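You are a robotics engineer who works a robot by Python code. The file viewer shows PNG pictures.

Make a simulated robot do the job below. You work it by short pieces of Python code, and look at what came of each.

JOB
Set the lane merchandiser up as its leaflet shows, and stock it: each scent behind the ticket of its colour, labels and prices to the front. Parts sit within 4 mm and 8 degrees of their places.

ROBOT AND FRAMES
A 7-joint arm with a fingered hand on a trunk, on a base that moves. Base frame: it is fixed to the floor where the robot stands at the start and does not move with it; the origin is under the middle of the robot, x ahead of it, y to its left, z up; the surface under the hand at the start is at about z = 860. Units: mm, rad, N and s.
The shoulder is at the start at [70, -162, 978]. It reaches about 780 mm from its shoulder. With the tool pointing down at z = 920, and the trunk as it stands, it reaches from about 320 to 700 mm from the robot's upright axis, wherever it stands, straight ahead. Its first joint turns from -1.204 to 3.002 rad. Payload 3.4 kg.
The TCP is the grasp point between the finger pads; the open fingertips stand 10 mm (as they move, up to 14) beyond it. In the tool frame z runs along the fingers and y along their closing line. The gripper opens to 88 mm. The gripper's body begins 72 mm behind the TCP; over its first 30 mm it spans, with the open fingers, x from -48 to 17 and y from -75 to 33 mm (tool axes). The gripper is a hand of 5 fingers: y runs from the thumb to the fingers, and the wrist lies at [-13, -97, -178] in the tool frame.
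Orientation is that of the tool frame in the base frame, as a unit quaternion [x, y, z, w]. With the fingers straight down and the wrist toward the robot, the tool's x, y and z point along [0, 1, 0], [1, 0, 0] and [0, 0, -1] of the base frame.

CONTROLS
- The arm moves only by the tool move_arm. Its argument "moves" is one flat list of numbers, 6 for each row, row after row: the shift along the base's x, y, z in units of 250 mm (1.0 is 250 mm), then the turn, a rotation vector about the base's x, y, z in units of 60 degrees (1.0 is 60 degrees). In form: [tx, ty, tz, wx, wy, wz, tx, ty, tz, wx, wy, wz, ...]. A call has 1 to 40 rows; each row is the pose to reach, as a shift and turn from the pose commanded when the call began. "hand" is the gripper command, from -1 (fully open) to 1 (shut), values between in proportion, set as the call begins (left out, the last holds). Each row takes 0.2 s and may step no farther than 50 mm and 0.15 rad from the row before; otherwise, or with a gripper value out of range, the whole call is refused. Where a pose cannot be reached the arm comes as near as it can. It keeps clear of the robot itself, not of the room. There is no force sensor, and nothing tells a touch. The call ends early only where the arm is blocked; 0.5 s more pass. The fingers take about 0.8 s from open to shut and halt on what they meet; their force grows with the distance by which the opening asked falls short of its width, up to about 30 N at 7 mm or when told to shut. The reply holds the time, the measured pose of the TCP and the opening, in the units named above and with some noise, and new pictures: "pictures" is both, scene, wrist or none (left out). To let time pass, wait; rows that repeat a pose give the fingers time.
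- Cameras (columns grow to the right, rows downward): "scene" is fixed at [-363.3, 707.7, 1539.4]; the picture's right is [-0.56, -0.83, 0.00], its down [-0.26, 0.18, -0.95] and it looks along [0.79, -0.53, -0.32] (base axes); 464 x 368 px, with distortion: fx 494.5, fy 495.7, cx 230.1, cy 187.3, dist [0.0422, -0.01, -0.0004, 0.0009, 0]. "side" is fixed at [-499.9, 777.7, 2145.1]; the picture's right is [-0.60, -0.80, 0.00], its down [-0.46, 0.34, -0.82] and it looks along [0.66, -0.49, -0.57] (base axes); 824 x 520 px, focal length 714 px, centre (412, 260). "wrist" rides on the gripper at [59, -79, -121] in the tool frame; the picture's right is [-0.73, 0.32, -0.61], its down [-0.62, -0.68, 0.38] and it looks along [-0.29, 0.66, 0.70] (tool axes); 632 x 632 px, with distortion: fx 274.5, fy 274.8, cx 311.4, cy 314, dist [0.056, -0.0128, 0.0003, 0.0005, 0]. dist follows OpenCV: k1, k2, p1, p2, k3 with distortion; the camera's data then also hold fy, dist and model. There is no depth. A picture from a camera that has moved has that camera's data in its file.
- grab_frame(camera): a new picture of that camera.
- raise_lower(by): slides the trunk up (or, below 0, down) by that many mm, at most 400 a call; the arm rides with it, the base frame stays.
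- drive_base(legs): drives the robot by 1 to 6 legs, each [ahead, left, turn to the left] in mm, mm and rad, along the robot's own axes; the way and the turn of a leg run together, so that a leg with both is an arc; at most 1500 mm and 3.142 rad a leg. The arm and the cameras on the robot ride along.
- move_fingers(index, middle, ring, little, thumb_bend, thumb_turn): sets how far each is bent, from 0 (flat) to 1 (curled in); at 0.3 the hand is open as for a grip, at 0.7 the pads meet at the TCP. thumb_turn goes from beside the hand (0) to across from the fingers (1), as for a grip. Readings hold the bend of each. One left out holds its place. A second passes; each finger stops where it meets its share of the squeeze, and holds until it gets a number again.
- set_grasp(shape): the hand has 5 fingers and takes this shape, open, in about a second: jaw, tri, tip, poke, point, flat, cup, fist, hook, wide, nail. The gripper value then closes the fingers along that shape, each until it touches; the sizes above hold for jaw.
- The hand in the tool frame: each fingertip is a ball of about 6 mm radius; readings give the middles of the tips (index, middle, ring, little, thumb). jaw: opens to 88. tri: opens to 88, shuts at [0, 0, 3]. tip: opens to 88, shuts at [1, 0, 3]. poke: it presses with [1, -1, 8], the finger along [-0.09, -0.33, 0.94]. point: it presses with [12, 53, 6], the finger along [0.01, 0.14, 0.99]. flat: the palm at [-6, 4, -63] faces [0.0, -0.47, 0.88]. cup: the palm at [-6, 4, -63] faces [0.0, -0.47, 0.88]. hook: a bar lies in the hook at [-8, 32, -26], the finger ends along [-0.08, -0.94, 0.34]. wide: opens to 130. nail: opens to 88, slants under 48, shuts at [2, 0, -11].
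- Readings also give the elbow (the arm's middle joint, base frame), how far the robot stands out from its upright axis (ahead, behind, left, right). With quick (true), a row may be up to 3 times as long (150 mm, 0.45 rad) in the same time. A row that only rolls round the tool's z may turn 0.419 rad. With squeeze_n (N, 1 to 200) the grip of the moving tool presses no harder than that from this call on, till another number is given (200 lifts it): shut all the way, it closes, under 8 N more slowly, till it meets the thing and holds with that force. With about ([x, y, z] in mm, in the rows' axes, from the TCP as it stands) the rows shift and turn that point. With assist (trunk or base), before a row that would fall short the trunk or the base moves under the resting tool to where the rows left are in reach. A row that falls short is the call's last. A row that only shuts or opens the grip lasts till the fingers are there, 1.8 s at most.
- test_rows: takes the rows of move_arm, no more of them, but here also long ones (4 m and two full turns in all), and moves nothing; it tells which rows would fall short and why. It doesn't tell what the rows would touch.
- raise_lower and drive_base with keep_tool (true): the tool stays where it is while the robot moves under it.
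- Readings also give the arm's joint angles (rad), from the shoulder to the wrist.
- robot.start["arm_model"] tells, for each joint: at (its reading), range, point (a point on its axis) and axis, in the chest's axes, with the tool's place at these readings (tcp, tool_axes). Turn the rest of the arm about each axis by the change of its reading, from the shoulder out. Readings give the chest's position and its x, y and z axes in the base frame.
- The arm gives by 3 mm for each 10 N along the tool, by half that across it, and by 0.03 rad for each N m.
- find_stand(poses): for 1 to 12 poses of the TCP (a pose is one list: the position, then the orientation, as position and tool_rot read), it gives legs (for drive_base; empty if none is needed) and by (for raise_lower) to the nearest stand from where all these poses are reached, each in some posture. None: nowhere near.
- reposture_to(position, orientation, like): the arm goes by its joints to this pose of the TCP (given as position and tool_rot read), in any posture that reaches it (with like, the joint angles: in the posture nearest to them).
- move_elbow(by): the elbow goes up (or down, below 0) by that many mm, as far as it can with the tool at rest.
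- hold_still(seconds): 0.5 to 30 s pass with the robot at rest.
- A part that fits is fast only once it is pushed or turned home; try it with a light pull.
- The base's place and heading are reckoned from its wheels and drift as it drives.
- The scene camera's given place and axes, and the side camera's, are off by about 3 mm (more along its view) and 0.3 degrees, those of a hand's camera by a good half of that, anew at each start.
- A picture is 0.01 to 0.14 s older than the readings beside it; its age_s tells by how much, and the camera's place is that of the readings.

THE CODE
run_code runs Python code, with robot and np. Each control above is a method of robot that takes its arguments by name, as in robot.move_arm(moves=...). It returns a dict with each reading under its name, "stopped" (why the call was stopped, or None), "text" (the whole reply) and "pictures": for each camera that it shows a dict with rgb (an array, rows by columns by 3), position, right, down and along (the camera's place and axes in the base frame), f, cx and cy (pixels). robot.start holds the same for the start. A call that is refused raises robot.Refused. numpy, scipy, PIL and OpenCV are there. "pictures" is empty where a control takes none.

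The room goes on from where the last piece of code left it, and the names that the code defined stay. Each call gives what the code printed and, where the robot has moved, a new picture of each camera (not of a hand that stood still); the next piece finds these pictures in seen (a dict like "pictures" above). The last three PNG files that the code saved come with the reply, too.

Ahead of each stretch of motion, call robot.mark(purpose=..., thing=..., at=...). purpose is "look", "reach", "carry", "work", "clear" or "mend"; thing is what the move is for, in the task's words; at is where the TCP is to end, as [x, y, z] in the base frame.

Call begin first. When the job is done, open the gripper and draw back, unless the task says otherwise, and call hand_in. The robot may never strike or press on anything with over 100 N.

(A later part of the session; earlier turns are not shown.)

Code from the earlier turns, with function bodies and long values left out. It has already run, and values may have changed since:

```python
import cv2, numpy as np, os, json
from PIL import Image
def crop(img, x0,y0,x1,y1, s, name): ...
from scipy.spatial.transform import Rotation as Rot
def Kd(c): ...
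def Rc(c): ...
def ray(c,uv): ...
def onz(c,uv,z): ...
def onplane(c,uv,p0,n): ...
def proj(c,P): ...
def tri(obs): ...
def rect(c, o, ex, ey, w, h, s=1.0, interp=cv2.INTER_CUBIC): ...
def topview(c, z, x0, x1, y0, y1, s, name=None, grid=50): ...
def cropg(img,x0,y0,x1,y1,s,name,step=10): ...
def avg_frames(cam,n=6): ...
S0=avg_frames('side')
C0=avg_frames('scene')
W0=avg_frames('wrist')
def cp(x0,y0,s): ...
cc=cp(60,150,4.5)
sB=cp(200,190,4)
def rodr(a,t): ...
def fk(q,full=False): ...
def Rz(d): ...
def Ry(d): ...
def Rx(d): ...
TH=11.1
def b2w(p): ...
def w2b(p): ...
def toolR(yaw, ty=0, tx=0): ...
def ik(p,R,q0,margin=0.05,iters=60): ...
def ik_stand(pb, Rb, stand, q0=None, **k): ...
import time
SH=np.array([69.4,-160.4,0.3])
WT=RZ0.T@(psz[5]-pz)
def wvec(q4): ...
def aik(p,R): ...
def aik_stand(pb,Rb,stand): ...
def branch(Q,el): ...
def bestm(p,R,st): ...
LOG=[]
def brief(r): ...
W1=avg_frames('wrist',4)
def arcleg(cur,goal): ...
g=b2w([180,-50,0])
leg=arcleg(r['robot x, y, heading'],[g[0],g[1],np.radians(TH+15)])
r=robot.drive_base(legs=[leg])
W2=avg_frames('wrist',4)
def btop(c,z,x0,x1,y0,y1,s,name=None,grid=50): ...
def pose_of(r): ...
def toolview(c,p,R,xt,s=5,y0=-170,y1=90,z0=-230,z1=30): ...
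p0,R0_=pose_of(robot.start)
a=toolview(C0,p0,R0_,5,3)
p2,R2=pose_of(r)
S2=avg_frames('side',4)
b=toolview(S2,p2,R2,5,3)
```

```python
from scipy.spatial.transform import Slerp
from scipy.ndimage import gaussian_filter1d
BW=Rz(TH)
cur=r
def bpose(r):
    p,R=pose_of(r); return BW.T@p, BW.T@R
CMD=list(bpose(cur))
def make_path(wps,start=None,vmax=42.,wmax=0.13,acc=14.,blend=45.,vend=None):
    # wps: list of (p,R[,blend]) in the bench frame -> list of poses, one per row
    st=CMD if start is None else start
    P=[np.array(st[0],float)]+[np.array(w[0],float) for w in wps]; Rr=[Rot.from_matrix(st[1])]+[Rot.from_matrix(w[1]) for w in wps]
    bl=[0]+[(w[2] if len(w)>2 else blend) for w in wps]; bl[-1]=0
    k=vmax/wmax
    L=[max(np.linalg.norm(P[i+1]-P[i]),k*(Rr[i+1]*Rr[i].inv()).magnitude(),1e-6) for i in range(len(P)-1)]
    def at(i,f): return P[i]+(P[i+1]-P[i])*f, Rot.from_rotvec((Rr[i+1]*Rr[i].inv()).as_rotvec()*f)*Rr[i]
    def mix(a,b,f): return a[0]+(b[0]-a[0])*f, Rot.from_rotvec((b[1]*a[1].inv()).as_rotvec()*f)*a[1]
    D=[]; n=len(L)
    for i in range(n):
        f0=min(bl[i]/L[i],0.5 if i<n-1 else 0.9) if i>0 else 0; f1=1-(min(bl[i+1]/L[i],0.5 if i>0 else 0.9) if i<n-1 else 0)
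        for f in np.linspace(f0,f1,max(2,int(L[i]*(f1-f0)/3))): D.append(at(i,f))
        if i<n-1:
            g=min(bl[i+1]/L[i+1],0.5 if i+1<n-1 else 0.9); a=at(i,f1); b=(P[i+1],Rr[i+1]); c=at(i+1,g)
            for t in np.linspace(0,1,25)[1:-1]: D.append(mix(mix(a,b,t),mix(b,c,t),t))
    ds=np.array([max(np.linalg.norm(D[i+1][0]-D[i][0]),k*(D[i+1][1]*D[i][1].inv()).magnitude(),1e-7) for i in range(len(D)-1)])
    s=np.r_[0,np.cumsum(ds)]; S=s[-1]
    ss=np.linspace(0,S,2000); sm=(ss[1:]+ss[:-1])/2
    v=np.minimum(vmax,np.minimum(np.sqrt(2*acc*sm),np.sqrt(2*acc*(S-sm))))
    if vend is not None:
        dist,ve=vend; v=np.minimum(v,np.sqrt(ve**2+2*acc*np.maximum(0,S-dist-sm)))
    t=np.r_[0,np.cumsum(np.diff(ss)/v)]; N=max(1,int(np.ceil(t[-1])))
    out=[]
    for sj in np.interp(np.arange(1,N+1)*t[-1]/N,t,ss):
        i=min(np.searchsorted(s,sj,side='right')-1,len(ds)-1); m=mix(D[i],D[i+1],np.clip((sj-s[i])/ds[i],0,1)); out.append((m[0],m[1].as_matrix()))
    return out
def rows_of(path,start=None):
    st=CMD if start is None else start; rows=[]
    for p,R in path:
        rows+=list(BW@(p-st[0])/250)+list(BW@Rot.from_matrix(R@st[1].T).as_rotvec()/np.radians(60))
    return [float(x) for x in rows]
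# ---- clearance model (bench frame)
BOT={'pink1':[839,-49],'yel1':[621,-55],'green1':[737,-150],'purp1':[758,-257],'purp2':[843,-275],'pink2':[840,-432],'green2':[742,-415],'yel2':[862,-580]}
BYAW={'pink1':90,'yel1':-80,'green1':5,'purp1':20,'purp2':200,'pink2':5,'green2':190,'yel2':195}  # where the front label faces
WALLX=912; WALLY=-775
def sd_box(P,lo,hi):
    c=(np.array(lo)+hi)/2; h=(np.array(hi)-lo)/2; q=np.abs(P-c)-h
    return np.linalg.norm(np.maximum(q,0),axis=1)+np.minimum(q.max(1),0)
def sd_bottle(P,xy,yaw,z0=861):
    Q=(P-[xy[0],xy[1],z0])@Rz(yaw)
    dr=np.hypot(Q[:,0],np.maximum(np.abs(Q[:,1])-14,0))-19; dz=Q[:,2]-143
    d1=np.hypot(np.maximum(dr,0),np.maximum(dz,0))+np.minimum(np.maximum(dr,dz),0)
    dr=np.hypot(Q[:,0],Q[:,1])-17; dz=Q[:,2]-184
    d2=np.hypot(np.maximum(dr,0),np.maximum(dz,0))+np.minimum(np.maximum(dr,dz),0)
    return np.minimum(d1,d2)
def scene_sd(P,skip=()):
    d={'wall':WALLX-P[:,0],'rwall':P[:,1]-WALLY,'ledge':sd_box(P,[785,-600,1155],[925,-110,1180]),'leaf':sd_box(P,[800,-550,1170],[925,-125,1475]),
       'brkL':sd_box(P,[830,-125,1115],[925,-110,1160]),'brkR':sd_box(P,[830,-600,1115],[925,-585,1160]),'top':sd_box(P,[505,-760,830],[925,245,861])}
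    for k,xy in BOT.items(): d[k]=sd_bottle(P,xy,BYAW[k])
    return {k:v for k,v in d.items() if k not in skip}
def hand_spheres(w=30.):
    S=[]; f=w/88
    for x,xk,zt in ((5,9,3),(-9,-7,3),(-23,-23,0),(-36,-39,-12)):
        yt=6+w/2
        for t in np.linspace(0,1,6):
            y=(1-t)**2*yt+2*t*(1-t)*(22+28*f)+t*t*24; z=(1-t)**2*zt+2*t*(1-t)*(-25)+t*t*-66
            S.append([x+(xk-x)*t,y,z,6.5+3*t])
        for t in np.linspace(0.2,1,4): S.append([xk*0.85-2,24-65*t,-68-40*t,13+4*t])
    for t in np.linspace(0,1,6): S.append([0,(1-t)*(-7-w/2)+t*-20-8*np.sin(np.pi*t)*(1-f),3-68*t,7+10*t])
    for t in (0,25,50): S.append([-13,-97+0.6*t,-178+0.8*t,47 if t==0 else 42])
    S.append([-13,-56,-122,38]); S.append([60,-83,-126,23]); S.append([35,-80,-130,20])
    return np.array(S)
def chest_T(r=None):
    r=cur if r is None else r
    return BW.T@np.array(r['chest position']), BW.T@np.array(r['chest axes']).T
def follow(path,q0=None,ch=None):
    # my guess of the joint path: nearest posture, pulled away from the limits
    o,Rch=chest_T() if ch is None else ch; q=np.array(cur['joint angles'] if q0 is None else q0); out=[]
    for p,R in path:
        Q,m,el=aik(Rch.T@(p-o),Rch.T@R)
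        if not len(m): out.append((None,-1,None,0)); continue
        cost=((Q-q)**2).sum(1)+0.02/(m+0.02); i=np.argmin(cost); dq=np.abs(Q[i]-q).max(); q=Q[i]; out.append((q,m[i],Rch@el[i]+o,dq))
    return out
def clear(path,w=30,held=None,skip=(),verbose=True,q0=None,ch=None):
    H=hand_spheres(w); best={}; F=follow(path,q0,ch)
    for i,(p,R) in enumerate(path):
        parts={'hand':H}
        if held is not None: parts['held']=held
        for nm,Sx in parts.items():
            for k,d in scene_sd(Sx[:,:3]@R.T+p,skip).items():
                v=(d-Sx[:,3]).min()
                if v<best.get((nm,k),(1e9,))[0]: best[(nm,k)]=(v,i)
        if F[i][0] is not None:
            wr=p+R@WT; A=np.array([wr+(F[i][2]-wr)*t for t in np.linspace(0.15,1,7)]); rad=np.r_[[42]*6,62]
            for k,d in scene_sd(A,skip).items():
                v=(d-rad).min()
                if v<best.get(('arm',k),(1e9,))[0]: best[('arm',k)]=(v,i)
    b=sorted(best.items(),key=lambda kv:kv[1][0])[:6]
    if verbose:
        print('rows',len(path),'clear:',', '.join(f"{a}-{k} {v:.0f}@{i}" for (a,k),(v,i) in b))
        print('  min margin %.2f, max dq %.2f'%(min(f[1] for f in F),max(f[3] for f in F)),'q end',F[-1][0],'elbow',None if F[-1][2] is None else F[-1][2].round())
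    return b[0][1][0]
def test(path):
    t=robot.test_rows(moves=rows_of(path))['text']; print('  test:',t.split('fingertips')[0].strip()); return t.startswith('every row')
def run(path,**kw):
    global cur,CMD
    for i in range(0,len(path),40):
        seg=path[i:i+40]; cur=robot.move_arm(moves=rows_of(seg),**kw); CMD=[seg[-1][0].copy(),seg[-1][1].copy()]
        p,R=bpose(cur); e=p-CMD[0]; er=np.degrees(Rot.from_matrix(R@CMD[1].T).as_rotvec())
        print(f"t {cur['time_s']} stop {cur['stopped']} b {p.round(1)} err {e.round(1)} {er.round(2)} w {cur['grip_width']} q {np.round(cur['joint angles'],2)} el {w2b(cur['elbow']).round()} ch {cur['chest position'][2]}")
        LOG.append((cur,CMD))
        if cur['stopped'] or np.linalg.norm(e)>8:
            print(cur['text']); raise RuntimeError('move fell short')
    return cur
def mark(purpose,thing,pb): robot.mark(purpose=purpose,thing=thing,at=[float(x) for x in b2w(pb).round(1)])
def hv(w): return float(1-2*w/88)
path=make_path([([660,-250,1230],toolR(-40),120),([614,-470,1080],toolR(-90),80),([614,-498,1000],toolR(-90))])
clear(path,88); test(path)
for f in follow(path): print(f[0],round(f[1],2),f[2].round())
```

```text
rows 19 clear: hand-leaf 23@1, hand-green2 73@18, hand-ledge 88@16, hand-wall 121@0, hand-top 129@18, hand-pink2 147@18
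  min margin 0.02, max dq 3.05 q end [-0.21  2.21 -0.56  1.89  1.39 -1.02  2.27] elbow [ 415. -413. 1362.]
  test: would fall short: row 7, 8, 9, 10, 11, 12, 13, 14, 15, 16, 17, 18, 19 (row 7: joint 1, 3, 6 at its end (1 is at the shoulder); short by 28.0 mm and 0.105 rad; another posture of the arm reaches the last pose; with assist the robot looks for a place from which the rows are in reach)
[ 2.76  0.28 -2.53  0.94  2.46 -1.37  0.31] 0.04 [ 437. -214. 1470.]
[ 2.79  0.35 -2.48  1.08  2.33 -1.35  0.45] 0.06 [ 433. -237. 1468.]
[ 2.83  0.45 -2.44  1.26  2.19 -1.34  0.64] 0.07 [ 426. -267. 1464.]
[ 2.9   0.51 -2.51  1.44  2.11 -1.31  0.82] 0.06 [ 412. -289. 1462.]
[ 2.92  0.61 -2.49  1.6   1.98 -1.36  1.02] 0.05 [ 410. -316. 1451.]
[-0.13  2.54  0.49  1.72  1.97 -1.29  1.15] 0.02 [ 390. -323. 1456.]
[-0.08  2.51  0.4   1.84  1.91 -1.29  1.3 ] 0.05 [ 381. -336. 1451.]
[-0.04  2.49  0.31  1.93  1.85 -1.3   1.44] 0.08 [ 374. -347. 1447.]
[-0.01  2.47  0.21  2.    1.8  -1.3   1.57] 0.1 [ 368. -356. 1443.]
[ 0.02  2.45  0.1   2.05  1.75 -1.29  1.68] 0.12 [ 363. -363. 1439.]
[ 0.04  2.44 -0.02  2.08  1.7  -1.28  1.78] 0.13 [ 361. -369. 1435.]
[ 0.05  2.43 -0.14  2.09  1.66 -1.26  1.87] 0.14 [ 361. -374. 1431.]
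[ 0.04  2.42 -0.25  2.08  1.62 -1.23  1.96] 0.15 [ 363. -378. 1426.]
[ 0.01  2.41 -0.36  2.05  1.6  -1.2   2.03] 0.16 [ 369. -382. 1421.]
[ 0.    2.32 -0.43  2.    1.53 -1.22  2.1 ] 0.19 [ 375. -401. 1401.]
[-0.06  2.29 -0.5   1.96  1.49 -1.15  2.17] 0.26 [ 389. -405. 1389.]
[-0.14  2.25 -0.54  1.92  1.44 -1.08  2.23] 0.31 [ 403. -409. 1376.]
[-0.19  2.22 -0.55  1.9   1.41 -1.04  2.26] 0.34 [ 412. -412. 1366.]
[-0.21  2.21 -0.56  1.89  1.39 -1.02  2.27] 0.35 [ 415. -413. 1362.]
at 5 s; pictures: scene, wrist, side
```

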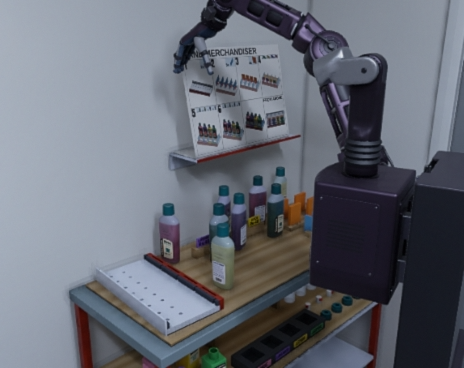

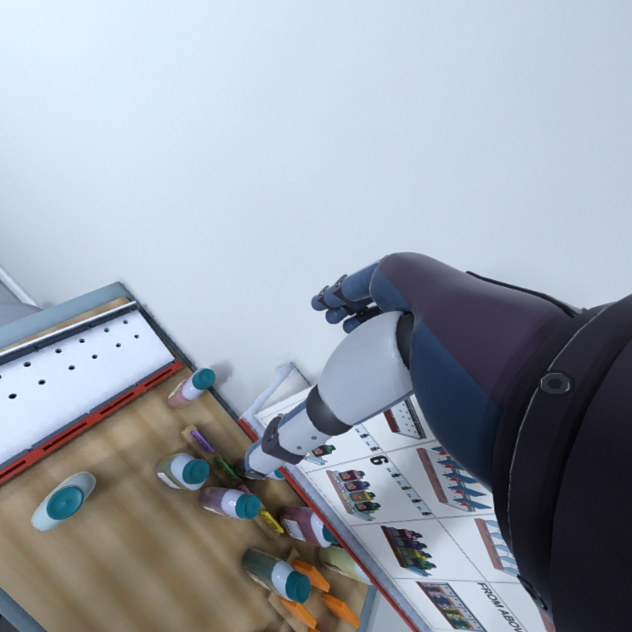

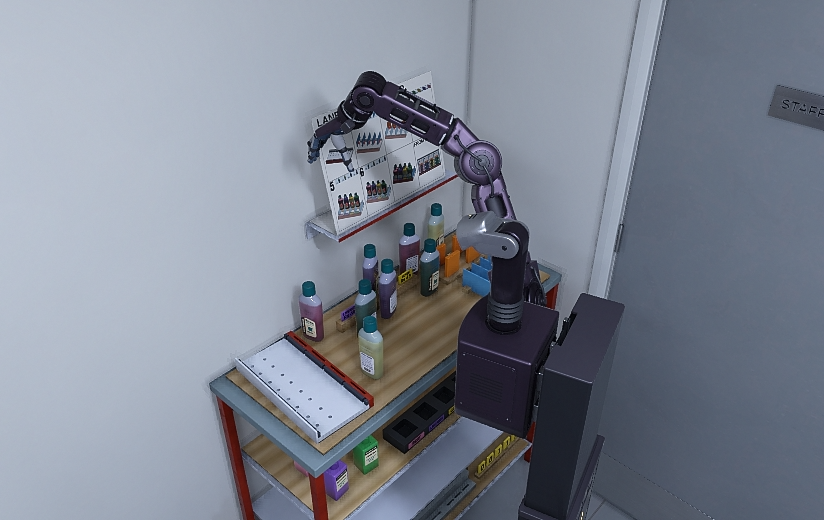

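```python
o,Rch=chest_T(); print(o,np.degrees(np.arctan2(Rch[1,0],Rch[0,0])))
def show(p,R,ch=None,step=2):
    o,Rch=chest_T() if ch is None else ch
    Q,m,el=aik(Rch.T@(np.array(p,float)-o),Rch.T@R); el=el@Rch.T+o
    for i in range(0,len(m),step):
        if Q[i,5]<0: print('   ',Q[i],round(m[i],2),el[i].round())
for p,R in (([614,-498,918],toolR(-90)),([614,-498,918],toolR(-90,30)),([614,-665,918],toolR(-90)),([560,100,930],toolR(-3.6)),([560,100,930],toolR(-3.6,30))):
    print(p); show(p,R)
```

```text
[ 181.06  -44.29 1198.7 ] 15.073024100153951
[614, -498, 918]
    [ 0.81  0.08  1.24  1.83 -0.99 -1.41  0.22] 0.0 [ 523. -172.  994.]
    [ 0.93  0.05  1.35  1.83 -1.06 -1.29  0.14] 0.13 [ 542. -157. 1020.]
    [ 1.06  0.03  1.46  1.83 -1.13 -1.15  0.07] 0.26 [ 560. -146. 1050.]
    [ 1.19  0.02  1.58  1.83 -1.19 -1.02  0.  ] 0.4 [ 574. -140. 1082.]
    [ 1.31  0.03  1.7   1.83 -1.25 -0.88 -0.06] 0.43 [ 586. -140. 1116.]
    [ 1.44  0.05  1.81  1.83 -1.3  -0.74 -0.12] 0.45 [ 594. -144. 1151.]
    [ 1.56  0.09  1.92  1.83 -1.35 -0.59 -0.18] 0.49 [ 599. -154. 1185.]
    [ 1.68  0.14  2.03  1.83 -1.4  -0.45 -0.23] 0.54 [ 599. -168. 1218.]
    [ 1.79  0.2   2.13  1.83 -1.43 -0.3  -0.3 ] 0.44 [ 596. -187. 1248.]
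    [ 1.9   0.27  2.22  1.83 -1.43 -0.16 -0.39] 0.34 [ 589. -210. 1275.]
    [ 2.    0.35  2.31  1.83 -0.63 -0.02 -1.28] 0.26 [ 579. -235. 1298.]
    [ 2.1   0.44  2.39  1.83  1.43 -0.14  2.85] 0.16 [ 565. -263. 1316.]
    [ 2.19  0.54  2.47  1.83  1.43 -0.28  2.75] 0.1 [ 548. -292. 1329.]
    [ 2.29  0.64  2.53  1.83  1.4  -0.43  2.68] 0.03 [ 530. -322. 1336.]
    [-0.9   2.55 -0.64  1.83  1.42 -0.36  2.71] 0.02 [ 539. -307. 1333.]
    [-0.81  2.45 -0.58  1.83  1.38 -0.5   2.65] 0.12 [ 520. -337. 1337.]
    [-0.72  2.34 -0.52  1.83  1.34 -0.65  2.59] 0.23 [ 499. -366. 1335.]
    [-0.63  2.22 -0.47  1.83  1.29 -0.79  2.54] 0.34 [ 477. -393. 1327.]
    [-0.53  2.11 -0.43  1.83  1.23 -0.93  2.48] 0.46 [ 455. -418. 1313.]
    [-0.42  1.99 -0.41  1.83  1.17 -1.07  2.41] 0.35 [ 433. -439. 1294.]
    [-0.27  1.88 -0.43  1.83  1.11 -1.2   2.35] 0.21 [ 413. -457. 1270.]
    [-0.03  1.76 -0.54  1.83  1.04 -1.33  2.27] 0.08 [ 394. -470. 1242.]
[614, -498, 918]
    [ 0.55  0.04  1.32  2.08 -0.33 -1.41  0.41] 0.01 [ 461. -177.  940.]
    [ 0.69  0.01  1.42  2.08 -0.37 -1.35  0.25] 0.06 [ 490. -161.  962.]
    [ 0.82  0.    1.53  2.08 -0.4  -1.29  0.1 ] 0.12 [ 517. -150.  990.]
    [ 0.96  0.    1.64  2.08 -0.43 -1.23 -0.05] 0.19 [ 541. -144. 1020.]
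    [ 1.1   0.02  1.74  2.08 -0.44 -1.16 -0.21] 0.26 [ 562. -143. 1054.]
    [ 1.24  0.05  1.84  2.08 -0.44 -1.09 -0.37] 0.32 [ 578. -148. 1090.]
    [ 1.37  0.09  1.94  2.08 -0.43 -1.02 -0.54] 0.39 [ 591. -157. 1127.]
    [ 1.5   0.15  2.03  2.08 -0.4  -0.96 -0.71] 0.44 [ 598. -172. 1163.]
    [ 1.62  0.22  2.11  2.08 -0.36 -0.9  -0.9 ] 0.44 [ 600. -191. 1198.]
    [ 1.74  0.29  2.19  2.08 -0.3  -0.85 -1.09] 0.38 [ 597. -214. 1230.]
    [ 1.86  0.38  2.26  2.08 -0.23 -0.8  -1.3 ] 0.31 [ 588. -239. 1259.]
    [ 1.97  0.47  2.32  2.08 -0.14 -0.77 -1.53] 0.25 [ 575. -268. 1284.]
    [ 2.08  0.56  2.37  2.08 -0.05 -0.76 -1.75] 0.2 [ 558. -298. 1303.]
    [ 2.2   0.66  2.41  2.08  0.05 -0.76 -1.99] 0.16 [ 536. -328. 1317.]
    [ 2.32  0.77  2.43  2.08  0.15 -0.77 -2.22] 0.13 [ 511. -358. 1325.]
    [ 2.45  0.87  2.44  2.08  0.23 -0.81 -2.44] 0.12 [ 484. -387. 1326.]
    [ 2.6   0.98  2.43  2.08  0.3  -0.85 -2.65] 0.14 [ 455. -413. 1321.]
    [ 2.78  1.08  2.38  2.08  0.36 -0.9  -2.85] 0.16 [ 425. -437. 1310.]
    [-1.09  1.11  0.79  2.08  0.39 -1.32  2.37] 0.07 [ 271. -482. 1125.]
    [-0.89  1.01  0.72  2.08  0.35 -1.38  2.21] 0.03 [ 262. -470. 1088.]
    [-0.94  2.48 -0.74  2.08  0.05 -0.76 -1.99] 0.09 [ 536. -328. 1317.]
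    [-0.82  2.37 -0.71  2.08  0.15 -0.77 -2.22] 0.19 [ 511. -358. 1325.]
    [-0.69  2.27 -0.7   2.08  0.23 -0.81 -2.44] 0.3 [ 484. -387. 1326.]
    [-0.54  2.16 -0.71  2.08  0.3  -0.85 -2.65] 0.35 [ 455. -413. 1321.]
    [-0.36  2.06 -0.76  2.08  0.36 -0.9  -2.85] 0.16 [ 425. -437. 1310.]
    [ 0.43  1.86 -1.23  2.08  0.44 -1.06  2.99] 0.01 [ 353. -479. 1258.]
    [ 0.94  1.84 -1.62  2.08  0.44 -1.13  2.83] 0.17 [ 327. -488. 1229.]
    [ 1.43  1.87 -1.98  2.08  0.43 -1.19  2.67] 0.22 [ 305. -491. 1196.]
    [ 1.8   1.94 -2.22  2.08  0.42 -1.26  2.52] 0.15 [ 286. -489. 1161.]
    [ 2.06  2.03 -2.36  2.08  0.39 -1.32  2.37] 0.09 [ 271. -482. 1125.]
    [ 2.25  2.13 -2.42  2.08  0.35 -1.38  2.21] 0.03 [ 262. -470. 1088.]
[614, -665, 918]
    [ 0.57  0.68  1.12  1.17 -0.58 -1.41  0.47] 0.01 [ 472. -354. 1017.]
    [ 0.67  0.64  1.2   1.17 -0.7  -1.35  0.39] 0.07 [ 490. -341. 1024.]
    [ 0.78  0.62  1.29  1.17 -0.82 -1.27  0.31] 0.14 [ 507. -330. 1036.]
    [ 0.88  0.6   1.38  1.17 -0.94 -1.19  0.24] 0.22 [ 523. -322. 1050.]
    [ 0.99  0.58  1.47  1.17 -1.06 -1.11  0.18] 0.31 [ 537. -315. 1067.]
    [ 1.09  0.58  1.57  1.17 -1.17 -1.01  0.13] 0.4 [ 548. -311. 1087.]
    [ 1.2   0.58  1.66  1.17 -1.29 -0.92  0.08] 0.5 [ 557. -310. 1108.]
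    [ 1.31  0.59  1.75  1.17 -1.41 -0.81  0.05] 0.6 [ 563. -311. 1130.]
    [ 1.41  0.61  1.84  1.17 -1.54 -0.71  0.04] 0.7 [ 566. -314. 1153.]
    [ 1.52  0.64  1.93  1.17 -1.69 -0.61  0.05] 0.64 [ 566. -320. 1175.]
    [ 1.62  0.68  2.02  1.17 -1.86 -0.51  0.09] 0.55 [ 563. -329. 1196.]
    [ 1.72  0.72  2.1   1.17 -2.08 -0.41  0.18] 0.46 [ 556. -339. 1216.]
    [ 1.82  0.77  2.18  1.17 -2.39 -0.33  0.35] 0.38 [ 547. -351. 1233.]
    [ 1.92  0.82  2.26  1.17 -2.82 -0.27  0.65] 0.05 [ 535. -365. 1248.]
    [ 2.12  0.94  2.41  1.17  2.49 -0.31  1.38] 0.16 [ 505. -394. 1267.]
    [ 2.22  1.01  2.48  1.17  2.16 -0.39  1.58] 0.09 [ 488. -409. 1271.]
    [ 2.33  1.08  2.53  1.17  1.91 -0.48  1.69] 0.03 [ 470. -423. 1271.]
    [-0.91  1.43  0.66  1.17  0.92 -1.21  1.54] 0.2 [ 364. -481. 1164.]
    [-0.63  1.36  0.53  1.17  0.8  -1.29  1.47] 0.12 [ 359. -478. 1142.]
    [-0.45  1.28  0.51  1.17  0.68 -1.36  1.39] 0.05 [ 358. -473. 1119.]
    [-1.07  2.23 -0.77  1.17  2.71 -0.28  1.22] 0.08 [ 513. -386. 1264.]
    [-0.97  2.17 -0.7   1.17  2.31 -0.35  1.5 ] 0.18 [ 497. -401. 1269.]
    [-0.86  2.1  -0.64  1.17  2.03 -0.43  1.65] 0.29 [ 479. -416. 1271.]
    [-0.76  2.02 -0.58  1.17  1.82 -0.53  1.73] 0.39 [ 461. -430. 1269.]
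    [-0.64  1.95 -0.54  1.17  1.65 -0.63  1.76] 0.51 [ 443. -443. 1264.]
    [-0.51  1.87 -0.51  1.17  1.51 -0.73  1.76] 0.65 [ 425. -455. 1254.]
    [-0.34  1.79 -0.53  1.17  1.38 -0.84  1.74] 0.58 [ 409. -464. 1241.]
    [-0.07  1.72 -0.64  1.17  1.26 -0.94  1.71] 0.48 [ 394. -472. 1225.]
    [ 0.5   1.66 -1.06  1.17  1.15 -1.03  1.66] 0.38 [ 381. -477. 1207.]
    [ 1.6   1.65 -2.    1.17  1.03 -1.13  1.61] 0.29 [ 371. -480. 1186.]
    [ 2.23  1.71 -2.48  1.17  0.92 -1.21  1.54] 0.09 [ 364. -481. 1164.]
[560, 100, 930]
    [ 2.25 -0.39 -2.53  2.09  1.23 -0.82  2.82] 0.01 [ 479.    8. 1355.]
    [ 2.16 -0.28 -2.45  2.09  1.2  -0.97  2.75] 0.11 [ 509.  -15. 1342.]
    [ 2.07 -0.18 -2.37  2.09  1.17 -1.12  2.68] 0.19 [ 536.  -38. 1323.]
    [ 1.96 -0.08 -2.28  2.09  1.13 -1.27  2.61] 0.14 [ 558.  -60. 1298.]
    [ 1.85  0.   -2.18  2.09  1.08 -1.41  2.53] 0.0 [ 575.  -81. 1269.]
[560, 100, 930]
    [ 1.97 -0.   -2.52  2.34  0.41 -1.22 -2.95] 0.04 [ 569.  -88. 1296.]
at 5 s; pictures: none, as the robot has not moved
```

```python
def lin(keys,n=4):
    out=[]
    for a,b in zip(keys[:-1],keys[1:]):
        rv=Rot.from_matrix(b[1]@a[1].T).as_rotvec(); d=np.array(b[0],float)-a[0]
        N=int(max(1,np.linalg.norm(d)/60,np.linalg.norm(rv)/0.2))
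        for f in np.arange(N)/N: out.append((np.array(a[0])+d*f,Rot.from_rotvec(rv*f).as_matrix()@a[1]))
    out.append((np.array(keys[-1][0],float),keys[-1][1])); return out
def dp(path,st,zmin=1130,jump=0.5,ret=False):
    V=None; Qp=None; tr=[]
    for p,R in path:
        Q,m,el=aik_stand(p,R,st)
        if len(m):
            m=np.minimum(m,np.abs(Q[:,5])*1.5+0.05); m=np.minimum(m,np.abs(Q[:,1]-np.pi/2)*1.5+0.02); m=np.minimum(m,(Q[:,3]-0.25))
            ok=el[:,2]>zmin; Q,m,el=Q[ok],m[ok],el[ok]
        if not len(m): return (-1,None) if ret else -1
        if V is None: V=m; bp=None
        else:
            con=np.abs(Q[:,None]-Qp[None]).max(2)<jump
            M=np.where(con,V[None]-1e-3*np.abs(Q[:,None]-Qp[None]).sum(2),-1); bp=M.argmax(1); V=np.minimum(m,M.max(1))+1e-3*m
            if V.max()<0: return (-1,None) if ret else -1
        Qp=Q; tr.append((Q,el,bp,m))
    if not ret: return V.max()
    i=V.argmax(); out=[]
    for Q,el,bp,m in tr[::-1]:
        out.append((Q[i],el[i],m[i])); i=bp[i] if bp is not None else 0
    return V.max(),out[::-1]
T0=toolR(-3.6); T9=toolR(86.4)
tourD=lin([([560,100,930],T0),([560,100,1080],T0),([614,-498,1080],toolR(-90)),([614,-498,918],toolR(-90)),([614,-665,918],toolR(-90)),([614,-665,1080],toolR(-90)),([650,-100,1100],toolR(-20)),([868,85,1050],T0),([868,85,930],T0)])
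tourP=lin([([605,122,940],T9),([605,122,1100],T9),([650,-300,1100],toolR(30)),([700,-600,1050],toolR(0)),([790,-600,935],toolR(0)),([700,-600,1050],toolR(0)),([650,-300,1100],toolR(30)),([835,108,1100],T9),([835,108,940],T9)])
print(len(tourD),len(tourP))
t=time.time(); res=[]
for hd in [0,20,40,60,80,100,120]:
  for sx in [280,320,360]:
    for sy in [-280,-220,-160]:
      for z in [1000,1100,1200,1300]:
        off=Rz(hd)@SH; st=(sx-off[0],sy-off[1],hd,z)
        if st[0]>215: continue
        a=dp(tourD,st)
        if a>0: res.append((round(a,2),round(dp(tourP,st),2),np.round(st),(sx,sy)))
print(time.time()-t)
res.sort(key=lambda r:-r[0])
for x in res[:15]: print(x)
res.sort(key=lambda r:-min(r[0],r[1])); print()
for x in res[:10]: print(x)
```

```text
34 33
3.8203341960906982
at 5 s; pictures: none, as the robot has not moved
```

```python
legs={'s1':lin([([560,100,930],T0),([560,100,1080],T0)]),'s1-d1':lin([([560,100,1080],T0),([614,-498,1080],toolR(-90))]),'d1':lin([([614,-498,1080],toolR(-90)),([614,-498,918],toolR(-90))]),
'd5':lin([([614,-665,918],toolR(-90)),([614,-665,1080],toolR(-90))]),'d5-s5':lin([([614,-665,1080],toolR(-90)),([650,-100,1100],toolR(-20)),([868,85,1050],T0),([868,85,930],T0)])}
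res=[]
for hd in [-20,0,20,40,60,80,100,120]:
  for sx in [240,280,320,360]:
    for sy in [-280,-220,-160,-100]:
      for z in [1000,1100,1200,1300,1400]:
        off=Rz(hd)@SH; st=(sx-off[0],sy-off[1],hd,z)
        if st[0]>215: continue
        a=np.array([dp(l,st) for l in legs.values()])
        res.append(((a>0).sum(),a.round(2),np.round(st),(sx,sy)))
res.sort(key=lambda r:(-r[0],-r[1].sum()))
print(list(legs))
for x in res[:30]: print(x)
print(np.array([r[1] for r in res]).max(0))
```

```text
['s1', 's1-d1', 'd1', 'd5', 'd5-s5']
(np.int64(4), array([ 0.44,  0.29,  0.45,  0.32, -1.  ]), array([  94., -376.,  100., 1200.]), (240, -280))
(np.int64(4), array([ 0.48,  0.38,  0.43,  0.12, -1.  ]), array([  94., -376.,  100., 1100.]), (240, -280))
(np.int64(4), array([ 0.56,  0.17,  0.45,  0.23, -1.  ]), array([ 176., -360.,  120., 1400.]), (280, -220))
(np.int64(4), array([ 0.39,  0.29,  0.45,  0.22, -1.  ]), array([ 134., -376.,  100., 1100.]), (280, -280))
(np.int64(4), array([ 0.48,  0.38,  0.1 ,  0.37, -1.  ]), array([  94., -376.,  100., 1400.]), (240, -280))
(np.int64(4), array([ 0.43,  0.22,  0.19,  0.48, -1.  ]), array([  94., -316.,  100., 1200.]), (240, -220))
(np.int64(4), array([ 0.1 , -1.  ,  0.57,  0.6 ,  0.04]), array([ 164.,  -82.,   40., 1200.]), (320, -160))
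(np.int64(4), array([ 0.39,  0.14,  0.45,  0.3 , -1.  ]), array([ 134., -376.,  100., 1200.]), (280, -280))
(np.int64(4), array([ 0.22,  0.21,  0.62,  0.22, -1.  ]), array([  70., -320.,   80., 1200.]), (240, -280))
(np.int64(4), array([ 0.48,  0.28,  0.12,  0.39, -1.  ]), array([  94., -376.,  100., 1300.]), (240, -280))
(np.int64(4), array([ 0.63,  0.17,  0.17,  0.29, -1.  ]), array([ 176., -420.,  120., 1400.]), (280, -280))
(np.int64(4), array([ 0.47,  0.21,  0.16,  0.4 , -1.  ]), array([  94., -316.,  100., 1300.]), (240, -220))
(np.int64(4), array([ 0.65,  0.13,  0.2 ,  0.26, -1.  ]), array([ 136., -420.,  120., 1400.]), (240, -280))
(np.int64(4), array([ 0.19,  0.22,  0.66,  0.16, -1.  ]), array([  70., -260.,   80., 1200.]), (240, -220))
(np.int64(4), array([ 0.64,  0.04,  0.34,  0.21, -1.  ]), array([ 136., -360.,  120., 1200.]), (240, -220))
(np.int64(4), array([ 0.12,  0.07,  0.65,  0.37, -1.  ]), array([  66., -140.,   60., 1200.]), (240, -160))
(np.int64(4), array([ 0.41,  0.25,  0.25,  0.3 , -1.  ]), array([  94., -316.,  100., 1100.]), (240, -220))
(np.int64(4), array([ 0.21,  0.15,  0.43,  0.41, -1.  ]), array([  70., -200.,   80., 1200.]), (240, -160))
(np.int64(4), array([ 0.36,  0.23,  0.28,  0.33, -1.  ]), array([ 134., -316.,  100., 1100.]), (280, -220))
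(np.int64(4), array([ 0.15, -1.  ,  0.57,  0.44,  0.02]), array([ 164.,  -82.,   40., 1100.]), (320, -160))
(np.int64(4), array([ 0.02,  0.07,  0.65,  0.42, -1.  ]), array([  66., -200.,   60., 1200.]), (240, -220))
(np.int64(4), array([ 0.02, -1.  ,  0.65,  0.43,  0.05]), array([ 164.,  -22.,   40., 1200.]), (320, -100))
(np.int64(4), array([ 0.21,  0.23,  0.49,  0.22, -1.  ]), array([  70., -320.,   80., 1100.]), (240, -280))
(np.int64(4), array([ 0.54,  0.03,  0.31,  0.24, -1.  ]), array([ 176., -360.,  120., 1200.]), (280, -220))
(np.int64(4), array([ 0.55,  0.05,  0.39,  0.13, -1.  ]), array([ 176., -360.,  120., 1300.]), (280, -220))
(np.int64(4), array([ 0.33,  0.07,  0.22,  0.47, -1.  ]), array([ 134., -316.,  100., 1200.]), (280, -220))
(np.int64(4), array([ 0.63,  0.06,  0.06,  0.33, -1.  ]), array([ 176., -420.,  120., 1300.]), (280, -280))
(np.int64(4), array([ 0.02,  0.01,  0.57,  0.46, -1.  ]), array([ 106., -200.,   60., 1200.]), (280, -220))
(np.int64(4), array([ 0.4 ,  0.13,  0.15,  0.38, -1.  ]), array([ 134., -376.,  100., 1300.]), (280, -280))
(np.int64(4), array([ 0.22,  0.22,  0.5 ,  0.11, -1.  ]), array([  70., -260.,   80., 1100.]), (240, -220))
[0.67 0.38 0.71 0.71 0.05]
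at 5 s; pictures: none, as the robot has not moved
```

```python
DIVY=[-499,-540,-581,-622,-663]
SLOT=[np.array([570+77.3*i,104-4.8*i,930.]) for i in range(5)]
def tour(i,j,ty,tx=25):
    Rp=toolR(-90,ty); Rs=toolR(-3.6,ty); s=SLOT[j]
    return lin([([614,DIVY[i],918],Rp),([614,DIVY[i],1010],Rp),([600,-300,1080],toolR(-65,ty,tx)),([600+0.3*(s[0]-570),-80,1130],toolR(-25,ty,tx)),(s+[0,0,70],Rs),(s,Rs)])
print((toolR(0,0,25)@WT).round(), (toolR(0,0,0)@WT).round())
t=time.time()
for ty in [0,25]:
    res=[]
    tours=[tour(0,4,ty,-15),tour(2,2,ty,-15),tour(4,0,ty,-15)]
    for hd in [0,15,30,45,60,75,90,105]:
      for sx in [240,280,320,360]:
        for sy in [-280,-230,-180,-130]:
          for z in [1000,1100,1200,1300]:
            off=Rz(hd)@SH; st=(sx-off[0],sy-off[1],hd,z)
            if st[0]>215: continue
            a=np.array([dp(l,st,1110) for l in tours])
            res.append((a.round(2),np.round(st),(sx,sy)))
    print('ty',ty,time.time()-t)
    res.sort(key=lambda r:-r[0].min())
    for x in res[:4]: print('  all',x)
    for k in range(3):
        res.sort(key=lambda r:-r[0][k])
        for x in res[:4]: print('  ',k,x)
```

```text
[-13. -13. 202.] [-97. -13. 178.]
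ty 0 32.12602949142456
  all (array([-1, -1, -1]), array([ 171., -120.,    0., 1000.]), (240, -280))
  all (array([-1, -1, -1]), array([ 171., -120.,    0., 1100.]), (240, -280))
  all (array([-1, -1, -1]), array([ 171., -120.,    0., 1200.]), (240, -280))
  all (array([-1, -1, -1]), array([ 171., -120.,    0., 1300.]), (240, -280))
   0 (array([ 0.3, -1. , -1. ]), array([ 147., -156.,   75., 1000.]), (320, -130))
   0 (array([ 0.21, -1.  , -1.  ]), array([ 187., -156.,   75., 1000.]), (360, -130))
   0 (array([ 0.21,  0.04, -1.  ]), array([ 200., -299.,   90., 1000.]), (360, -230))
   0 (array([ 0.19, -1.  , -1.  ]), array([ 200., -249.,   90., 1000.]), (360, -180))
   1 (array([-1.  ,  0.39, -1.  ]), array([  80., -349.,   90., 1100.]), (240, -280))
   1 (array([-1.  ,  0.32, -1.  ]), array([  67., -206.,   75., 1100.]), (240, -180))
   1 (array([-1.  ,  0.31, -1.  ]), array([ 120., -349.,   90., 1000.]), (280, -280))
   1 (array([-1.  ,  0.29,  0.17]), array([  67., -306.,   75., 1100.]), (240, -280))
   2 (array([-1.  , -1.  ,  0.21]), array([ 103., -389.,  105., 1300.]), (240, -280))
   2 (array([-1.  ,  0.09,  0.18]), array([  80., -299.,   90., 1200.]), (240, -230))
   2 (array([-1.  , -1.  ,  0.18]), array([  80., -349.,   90., 1300.]), (240, -280))
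   2 (array([-1.  , -1.  ,  0.18]), array([ 103., -389.,  105., 1200.]), (240, -280))
ty 25 51.49143147468567
  all (array([-1, -1, -1]), array([ 171., -120.,    0., 1000.]), (240, -280))
  all (array([-1, -1, -1]), array([ 171., -120.,    0., 1100.]), (240, -280))
  all (array([-1, -1, -1]), array([ 171., -120.,    0., 1200.]), (240, -280))
  all (array([-1, -1, -1]), array([ 171., -120.,    0., 1300.]), (240, -280))
   0 (array([ 0.24, -1.  , -1.  ]), array([ 107., -156.,   75., 1000.]), (280, -130))
   0 (array([ 0.21,  0.1 , -1.  ]), array([ 106., -110.,   60., 1000.]), (280, -130))
   0 (array([ 0.13,  0.03, -1.  ]), array([ 146., -110.,   60., 1000.]), (320, -130))
   0 (array([ 0.13, -1.  , -1.  ]), array([ 147., -156.,   75., 1000.]), (320, -130))
   1 (array([-1.  ,  0.33, -1.  ]), array([  80., -349.,   90., 1000.]), (240, -280))
   1 (array([-1.  ,  0.26,  0.  ]), array([  67., -256.,   75., 1000.]), (240, -230))
   1 (array([-1.  ,  0.24, -1.  ]), array([  67., -206.,   75., 1000.]), (240, -180))
   1 (array([-1.  ,  0.22, -1.  ]), array([  67., -306.,   75., 1000.]), (240, -280))
   2 (array([-1.  ,  0.11,  0.09]), array([ 103., -389.,  105., 1300.]), (240, -280))
   2 (array([-1.  ,  0.09,  0.09]), array([  67., -256.,   75., 1100.]), (240, -230))
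   2 (array([-1.  ,  0.08,  0.09]), array([  80., -349.,   90., 1300.]), (240, -280))
   2 (array([-1.  ,  0.04,  0.07]), array([ 131.,    7.,   15., 1000.]), (240, -130))
at 5 s; pictures: none, as the robot has not moved
```

```python
def mA(p,R,st,zmin=1130):
    Q,m,el=aik_stand(p,R,st)
    if not len(m): return -1,None,None
    m=np.minimum(m,np.abs(Q[:,5])*1.5+0.05); m=np.minimum(m,(np.pi/2-Q[:,1])*1.5); m=np.minimum(m,Q[:,3]-0.3)
    s_=(Q[:,2]<0)&(Q[:,5]<0)&(Q[:,4]>-0.3)&(el[:,2]>zmin)
    if not s_.any(): return -1,None,None
    i=np.argmax(np.where(s_,m,-9)); return m[i],Q[i],el[i]
def search(ps,xs,ys,hs,zs,n=6):
    res=[]
    for x in xs:
        for y in ys:
            for h in hs:
                for z in zs:
                    ms=[]
                    for p,R in ps:
                        ms.append(mA(p,R,(x,y,h,z))[0])
                        if ms[-1]<0: break
                    res.append((min(ms),(x,y,h,z),np.round(ms,2)))
    res.sort(key=lambda r:-r[0])
    for r_ in res[:n]: print('  ',r_[1],r_[2])
    return res
for z in [1200,1300]:
  for ty in [0,15]:
    print('z',z,'ty',ty,'pick d1')
    search([([614,-499,918],toolR(-90,ty)),([614,-499,1120],toolR(-90,ty))],[100,150,200],[-100,-50,0,50,100,150,200],[-60,-45,-30,-15,0],[z],3)
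  print('place s1'); search([(SLOT[0],T0),(SLOT[0]+[0,0,190],T0)],[0,50,100,150,200],[-100,-50,0,50,100,150,200],[-15,0,15,30,45],[z],3)
  print('place s5'); search([(SLOT[4],T0),(SLOT[4]+[-30,0,190],T0)],[100,150,200],[-100,-50,0,50,100,150,200],[-15,0,15,30,45],[z],3)
```

```text
z 1200 ty 0 pick d1
   (200, -50, -45, 1200) [0.21 0.14]
   (200, 0, -45, 1200) [0.24 0.14]
   (200, 200, 0, 1200) [0.29 0.14]
z 1200 ty 15 pick d1
   (200, 150, -30, 1200) [0.52 0.33]
   (200, 100, -45, 1200) [0.44 0.33]
   (200, 200, -15, 1200) [0.43 0.33]
place s1
   (0, 200, -15, 1200) [0.49 0.46]
   (50, 200, -15, 1200) [0.45 0.46]
   (0, 150, -15, 1200) [0.45 0.43]
place s5
   (200, 200, 0, 1200) [0.59 0.42]
   (200, 100, 0, 1200) [0.52 0.42]
   (200, 150, 0, 1200) [0.56 0.4 ]
z 1300 ty 0 pick d1
   (200, 0, -45, 1300) [0.29 0.19]
   (200, -100, -45, 1300) [0.21 0.18]
   (200, -50, -45, 1300) [0.26 0.18]
z 1300 ty 15 pick d1
   (200, 150, -15, 1300) [0.51 0.37]
   (200, 50, -45, 1300) [0.43 0.36]
   (200, 100, -30, 1300) [0.55 0.34]
place s1
   (0, 200, -15, 1300) [0.55 0.48]
   (0, 150, -15, 1300) [0.44 0.45]
   (50, 200, -15, 1300) [0.47 0.43]
place s5
   (200, 200, 0, 1300) [0.49 0.49]
   (200, 200, 15, 1300) [0.67 0.42]
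   (200, 150, 15, 1300) [0.63 0.41]
at 5 s; pictures: none, as the robot has not moved
```

```python
for ty in [0,15]:
  for i,j in [(0,4),(0,3),(0,2),(1,3),(2,2),(3,1),(4,0),(0,0),(4,4)]:
    Rs=toolR(-3.6,ty); Rp=toolR(-90,ty)
    print('ty',ty,'d',i+1,'s',j+1)
    search([([614,DIVY[i],918],Rp),(SLOT[j],Rs),([614,DIVY[i],1010],Rp),(SLOT[j]+[0,0,70],Rs)],[120,160,205],[-100,-50,0,50,100,150,200],[-30,-15,0,15,30],[1150,1250,1350],2)
```

```text
ty 0 d 1 s 5
   (205, 150, 0, 1250) [0.48 0.63 0.26 0.55]
   (205, 200, 0, 1150) [0.38 0.56 0.21 0.48]
ty 0 d 1 s 4
   (205, 100, 0, 1350) [0.55 0.56 0.38 0.49]
   (205, 150, -15, 1250) [0.44 0.45 0.32 0.45]
ty 0 d 1 s 3
   (205, 100, -15, 1350) [0.37 0.38 0.37 0.37]
   (205, 100, 0, 1350) [0.55 0.37 0.38 0.34]
ty 0 d 2 s 4
   (205, 50, 0, 1350) [0.55 0.47 0.35 0.48]
   (160, 100, 0, 1250) [0.39 0.52 0.3  0.48]
ty 0 d 3 s 3
   (160, 0, 0, 1350) [0.4  0.35 0.38 0.35]
   (205, 50, 0, 1350) [0.36 0.36 0.43 0.32]
ty 0 d 4 s 2
   (120, -100, 15, 1350) [0.51 0.33 0.27 0.3 ]
   (120, -50, 15, 1350) [0.25 0.34 0.33 0.3 ]
ty 0 d 5 s 1
   (120, -100, 15, 1350) [0.35 0.23 0.31 0.22]
   (205, 50, 0, 1150) [0.26 0.22 0.24 0.21]
ty 0 d 1 s 1
   (160, 100, -15, 1250) [0.39 0.25 0.25 0.29]
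   (120, 0, 0, 1350) [0.43 0.24 0.27 0.24]
ty 0 d 5 s 5
   (205, 50, 0, 1150) [0.26 0.41 0.24 0.39]
   (205, 0, 0, 1150) [0.26 0.23 0.08 0.24]
ty 15 d 1 s 5
   (205, 200, -15, 1150) [0.54 0.46 0.39 0.49]
   (160, 200, 0, 1150) [0.43 0.45 0.39 0.47]
ty 15 d 1 s 4
   (205, 150, -15, 1250) [0.61 0.59 0.45 0.61]
   (160, 100, 0, 1350) [0.57 0.54 0.45 0.71]
ty 15 d 1 s 3
   (205, 100, -15, 1350) [0.66 0.55 0.49 0.54]
   (205, 150, -15, 1250) [0.61 0.58 0.45 0.55]
ty 15 d 2 s 4
   (205, 100, -15, 1250) [0.58 0.47 0.43 0.5 ]
   (205, 100, 0, 1350) [0.55 0.73 0.42 0.65]
ty 15 d 3 s 3
   (205, 100, -15, 1250) [0.48 0.55 0.51 0.53]
   (120, 50, 0, 1250) [0.49 0.59 0.45 0.56]
ty 15 d 4 s 2
   (120, 0, 0, 1250) [0.56 0.46 0.42 0.45]
   (120, -50, 0, 1350) [0.47 0.4  0.51 0.4 ]
ty 15 d 5 s 1
   (120, 0, 0, 1150) [0.46 0.39 0.33 0.45]
   (120, -50, 0, 1250) [0.6  0.31 0.39 0.33]
ty 15 d 1 s 1
   (120, 100, -15, 1250) [0.46 0.4  0.43 0.43]
   (160, 100, -30, 1150) [0.41 0.34 0.34 0.37]
ty 15 d 5 s 5
   (205, 50, 0, 1250) [0.33 0.51 0.38 0.57]
   (205, 0, 0, 1250) [0.45 0.31 0.26 0.41]
at 5 s; pictures: none, as the robot has not moved
```

```python
for ty in [15,22,30]:
    Rs=toolR(-3.6,ty); Rp=toolR(-90,ty); print('ty',ty)
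    res=search([([614,DIVY[4],918],Rp),(SLOT[4],Rs),([614,DIVY[0],918],Rp),(SLOT[0],Rs),([614,DIVY[0],1000],Rp),([614,DIVY[4],1000],Rp),(SLOT[0]+[0,0,70],Rs),(SLOT[4]+[0,0,70],Rs)],[145,175,205],[-25,0,25,50,75],[-15,-7,0,7,15],[1100,1150,1200,1250,1300],5)
```

```text
ty 15
   (205, 50, -7, 1250) [0.24 0.2  0.37 0.19 0.22 0.51 0.2  0.35]
   (205, 25, 0, 1300) [0.37 0.14 0.36 0.11 0.13 0.44 0.15 0.45]
   (205, 50, -7, 1200) [0.44 0.33 0.26 0.23 0.09 0.49 0.16 0.37]
   (175, 50, 0, 1200) [0.26 0.28 0.23 0.23 0.09 0.42 0.18 0.41]
   (205, 50, 0, 1250) [0.33 0.51 0.22 0.12 0.08 0.4  0.13 0.57]
ty 22
   (205, 50, -7, 1250) [0.38 0.28 0.37 0.18 0.22 0.5  0.16 0.41]
   (205, 75, -15, 1150) [0.26 0.21 0.35 0.17 0.21 0.34 0.14 0.24]
   (205, 25, -7, 1250) [0.62 0.14 0.36 0.19 0.22 0.43 0.2  0.33]
   (205, 50, -7, 1200) [0.54 0.39 0.3  0.19 0.14 0.4  0.12 0.44]
   (205, 25, 0, 1300) [0.46 0.23 0.35 0.12 0.18 0.51 0.11 0.52]
ty 30
   (205, 25, -7, 1250) [0.62 0.22 0.33 0.19 0.19 0.5  0.19 0.4 ]
   (175, 50, -7, 1150) [0.49 0.18 0.26 0.2  0.18 0.43 0.16 0.28]
   (205, 50, -15, 1100) [0.21 0.15 0.2  0.15 0.19 0.5  0.16 0.23]
   (205, 50, -15, 1150) [0.63 0.18 0.33 0.18 0.24 0.58 0.15 0.24]
   (205, 50, -7, 1250) [0.47 0.32 0.38 0.21 0.24 0.54 0.13 0.47]
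at 5 s; pictures: none, as the robot has not moved
```

```python
p_,e_=tri([(S0,sB(1382,618)),(C0,cc(1437,678))]); print(w2b(p_),e_)
p_,e_=tri([(S0,sB(1352,830)),(C0,cc(1412,930))]); print(w2b(p_),e_)
def carry(i,j,ty,mid):
    Rp=toolR(-90,ty); Rs=toolR(-3.6,ty); s=SLOT[j]
    return [([614,DIVY[i],918],Rp),([614,DIVY[i],975],Rp)]+mid+[(s+[0,0,60],Rs),(s,Rs)]
best=[]
for st in [(200,110,-10,1250),(200,100,-7,1300),(200,120,-10,1200),(200,100,-3,1250)]:
  for yaw1 in [-60,-40]:
    for yaw2 in [-20,0,15]:
      for tx in [0,-15,-30]:
        for xm in [660,710]:
            mid=[([xm-30,-350,1100],toolR(yaw1,15,tx)),([xm,-60,1125],toolR(yaw2,15,tx))]
            a=[dp(lin(carry(i,j,15,mid)),st,1110) for i,j in ((0,2),(2,4))]
            best.append((round(min(a),2),st,yaw1,yaw2,tx,xm,np.round(a,2)))
best.sort(key=lambda r:-r[0])
for b in best[:12]: print(b)
```

```text
[ 523.63 -748.31  570.8 ] [[1.1, 0.4], [-1.0, -0.3]]
[ 516.13 -734.1   340.8 ] [[1.0, 0.4], [-1.0, -0.4]]
(np.float64(0.33), (200, 120, -10, 1200), -40, -20, 0, 710, array([0.33, 0.37]))
(np.float64(0.33), (200, 120, -10, 1200), -40, 0, 0, 710, array([0.33, 0.39]))
(np.float64(0.33), (200, 120, -10, 1200), -40, 0, -15, 710, array([0.33, 0.35]))
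(np.float64(0.33), (200, 120, -10, 1200), -40, 15, -15, 710, array([0.33, 0.35]))
(np.float64(0.32), (200, 120, -10, 1200), -40, 15, 0, 710, array([0.32, 0.39]))
(np.float64(0.26), (200, 120, -10, 1200), -60, -20, 0, 710, array([0.26, 0.27]))
(np.float64(0.26), (200, 120, -10, 1200), -60, 0, 0, 710, array([0.26, 0.27]))
(np.float64(0.26), (200, 120, -10, 1200), -60, 15, 0, 710, array([0.26, 0.27]))
(np.float64(0.25), (200, 120, -10, 1200), -40, 15, 0, 660, array([0.29, 0.25]))
(np.float64(0.24), (200, 110, -10, 1250), -60, 0, 0, 710, array([0.3 , 0.24]))
(np.float64(0.24), (200, 110, -10, 1250), -60, 15, 0, 710, array([0.3 , 0.24]))
(np.float64(0.24), (200, 110, -10, 1250), -40, 0, 0, 710, array([0.39, 0.24]))
at 5 s; pictures: none, as the robot has not moved
```

```python
def drive_to(x,y,hd,keep=False):
    global cur,CMD
    g=b2w([x,y,0]); leg=arcleg(cur['robot x, y, heading'],[g[0],g[1],np.radians(TH+hd)])
    cur=robot.drive_base(legs=[leg],keep_tool=keep) if keep else robot.drive_base(legs=[leg])
    CMD=list(bpose(cur)); brief(cur); h=cur['robot x, y, heading']; print('  base',w2b([h[0],h[1],0]).round(1),round(np.degrees(h[2])-TH,2))
mark('reach','first divider',[614,-499,918])
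drive_to(198,118,-10)
W3=avg_frames('wrist',4)
path=make_path([([670,-360,1180],toolR(-45,15),150),([625,-480,1060],toolR(-82,15),60),([614,-497,985],toolR(-90,15))])
clear(path,88); test(path)
```

```text
t 7.5 stop None p [ 699.     7.  1423.7] b [ 687.3 -127.7 1423.7] w 87.7 q [ 2.73  0.29 -2.45  0.9   2.41 -1.41  0.31] el_b [ 366. -143. 1467.] chest [ 174.  158. 1199.]
  base [202.7 121.    0. ] -10.18
rows 18 clear: hand-leaf 57@0, hand-ledge 74@8, hand-green2 92@11, hand-top 112@17, hand-pink2 160@11, hand-purp1 167@10
  min margin 0.03, max dq 0.17 q end [ 1.84  1.25 -2.11  1.39  1.   -1.11  1.84] elbow [ 306. -351. 1217.]
  test: every row is in reach
at 7 s; pictures: scene, wrist, side
```

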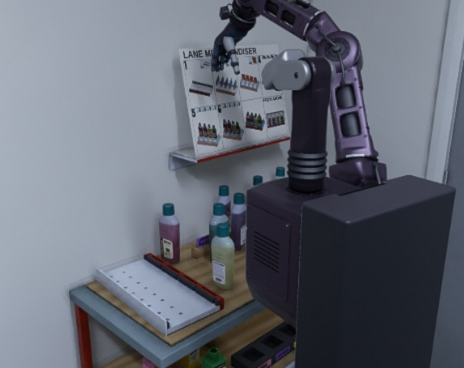

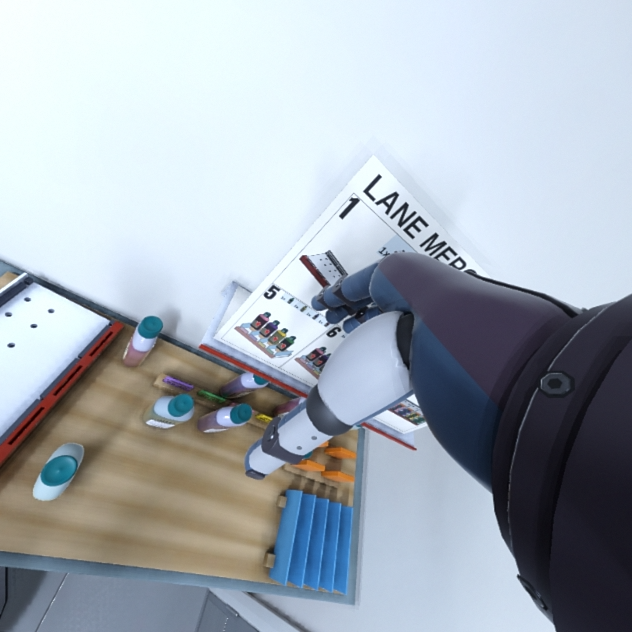

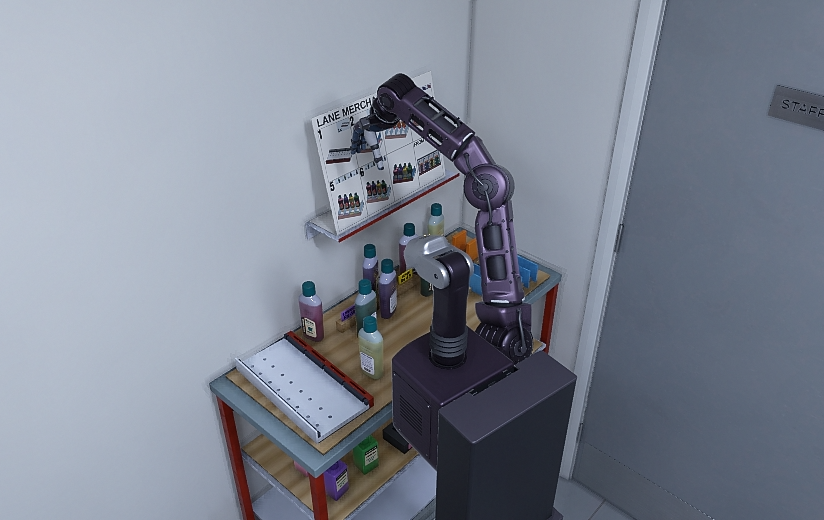

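```python
path=make_path([([670,-360,1180],toolR(-45,15),150),([622,-480,1060],toolR(-82,15),60),([612,-497,968],toolR(-90,15))])
mark('reach','first divider',[614,-499,918])
r=run(path,hand=hv(24)); print(r['fingertips'],r['bend'])
W4=avg_frames('wrist',4)
btop(W4,930,480,860,-720,-380,3,'a.png',20)
```

```text
t 12.0 stop None b [ 611.8 -497.8  967.9] err [-0.2 -0.8 -0.1] [-0.15  0.35 -0.01] w 23.9 q [ 1.81  1.25 -2.11  1.41  0.97 -1.09  1.87] el [ 306. -351. 1212.] ch 1197.9
[[4.9, 18.4, 3.0], [-9.2, 18.4, 2.5], [-23.5, 18.4, -0.3], [-35.9, 19.6, -11.2], [-0.3, -17.6, 2.1]] [0.59, 0.59, 0.59, 0.59, 0.59, 1.0]
at 12 s; pictures: scene, wrist, side, a.png
```

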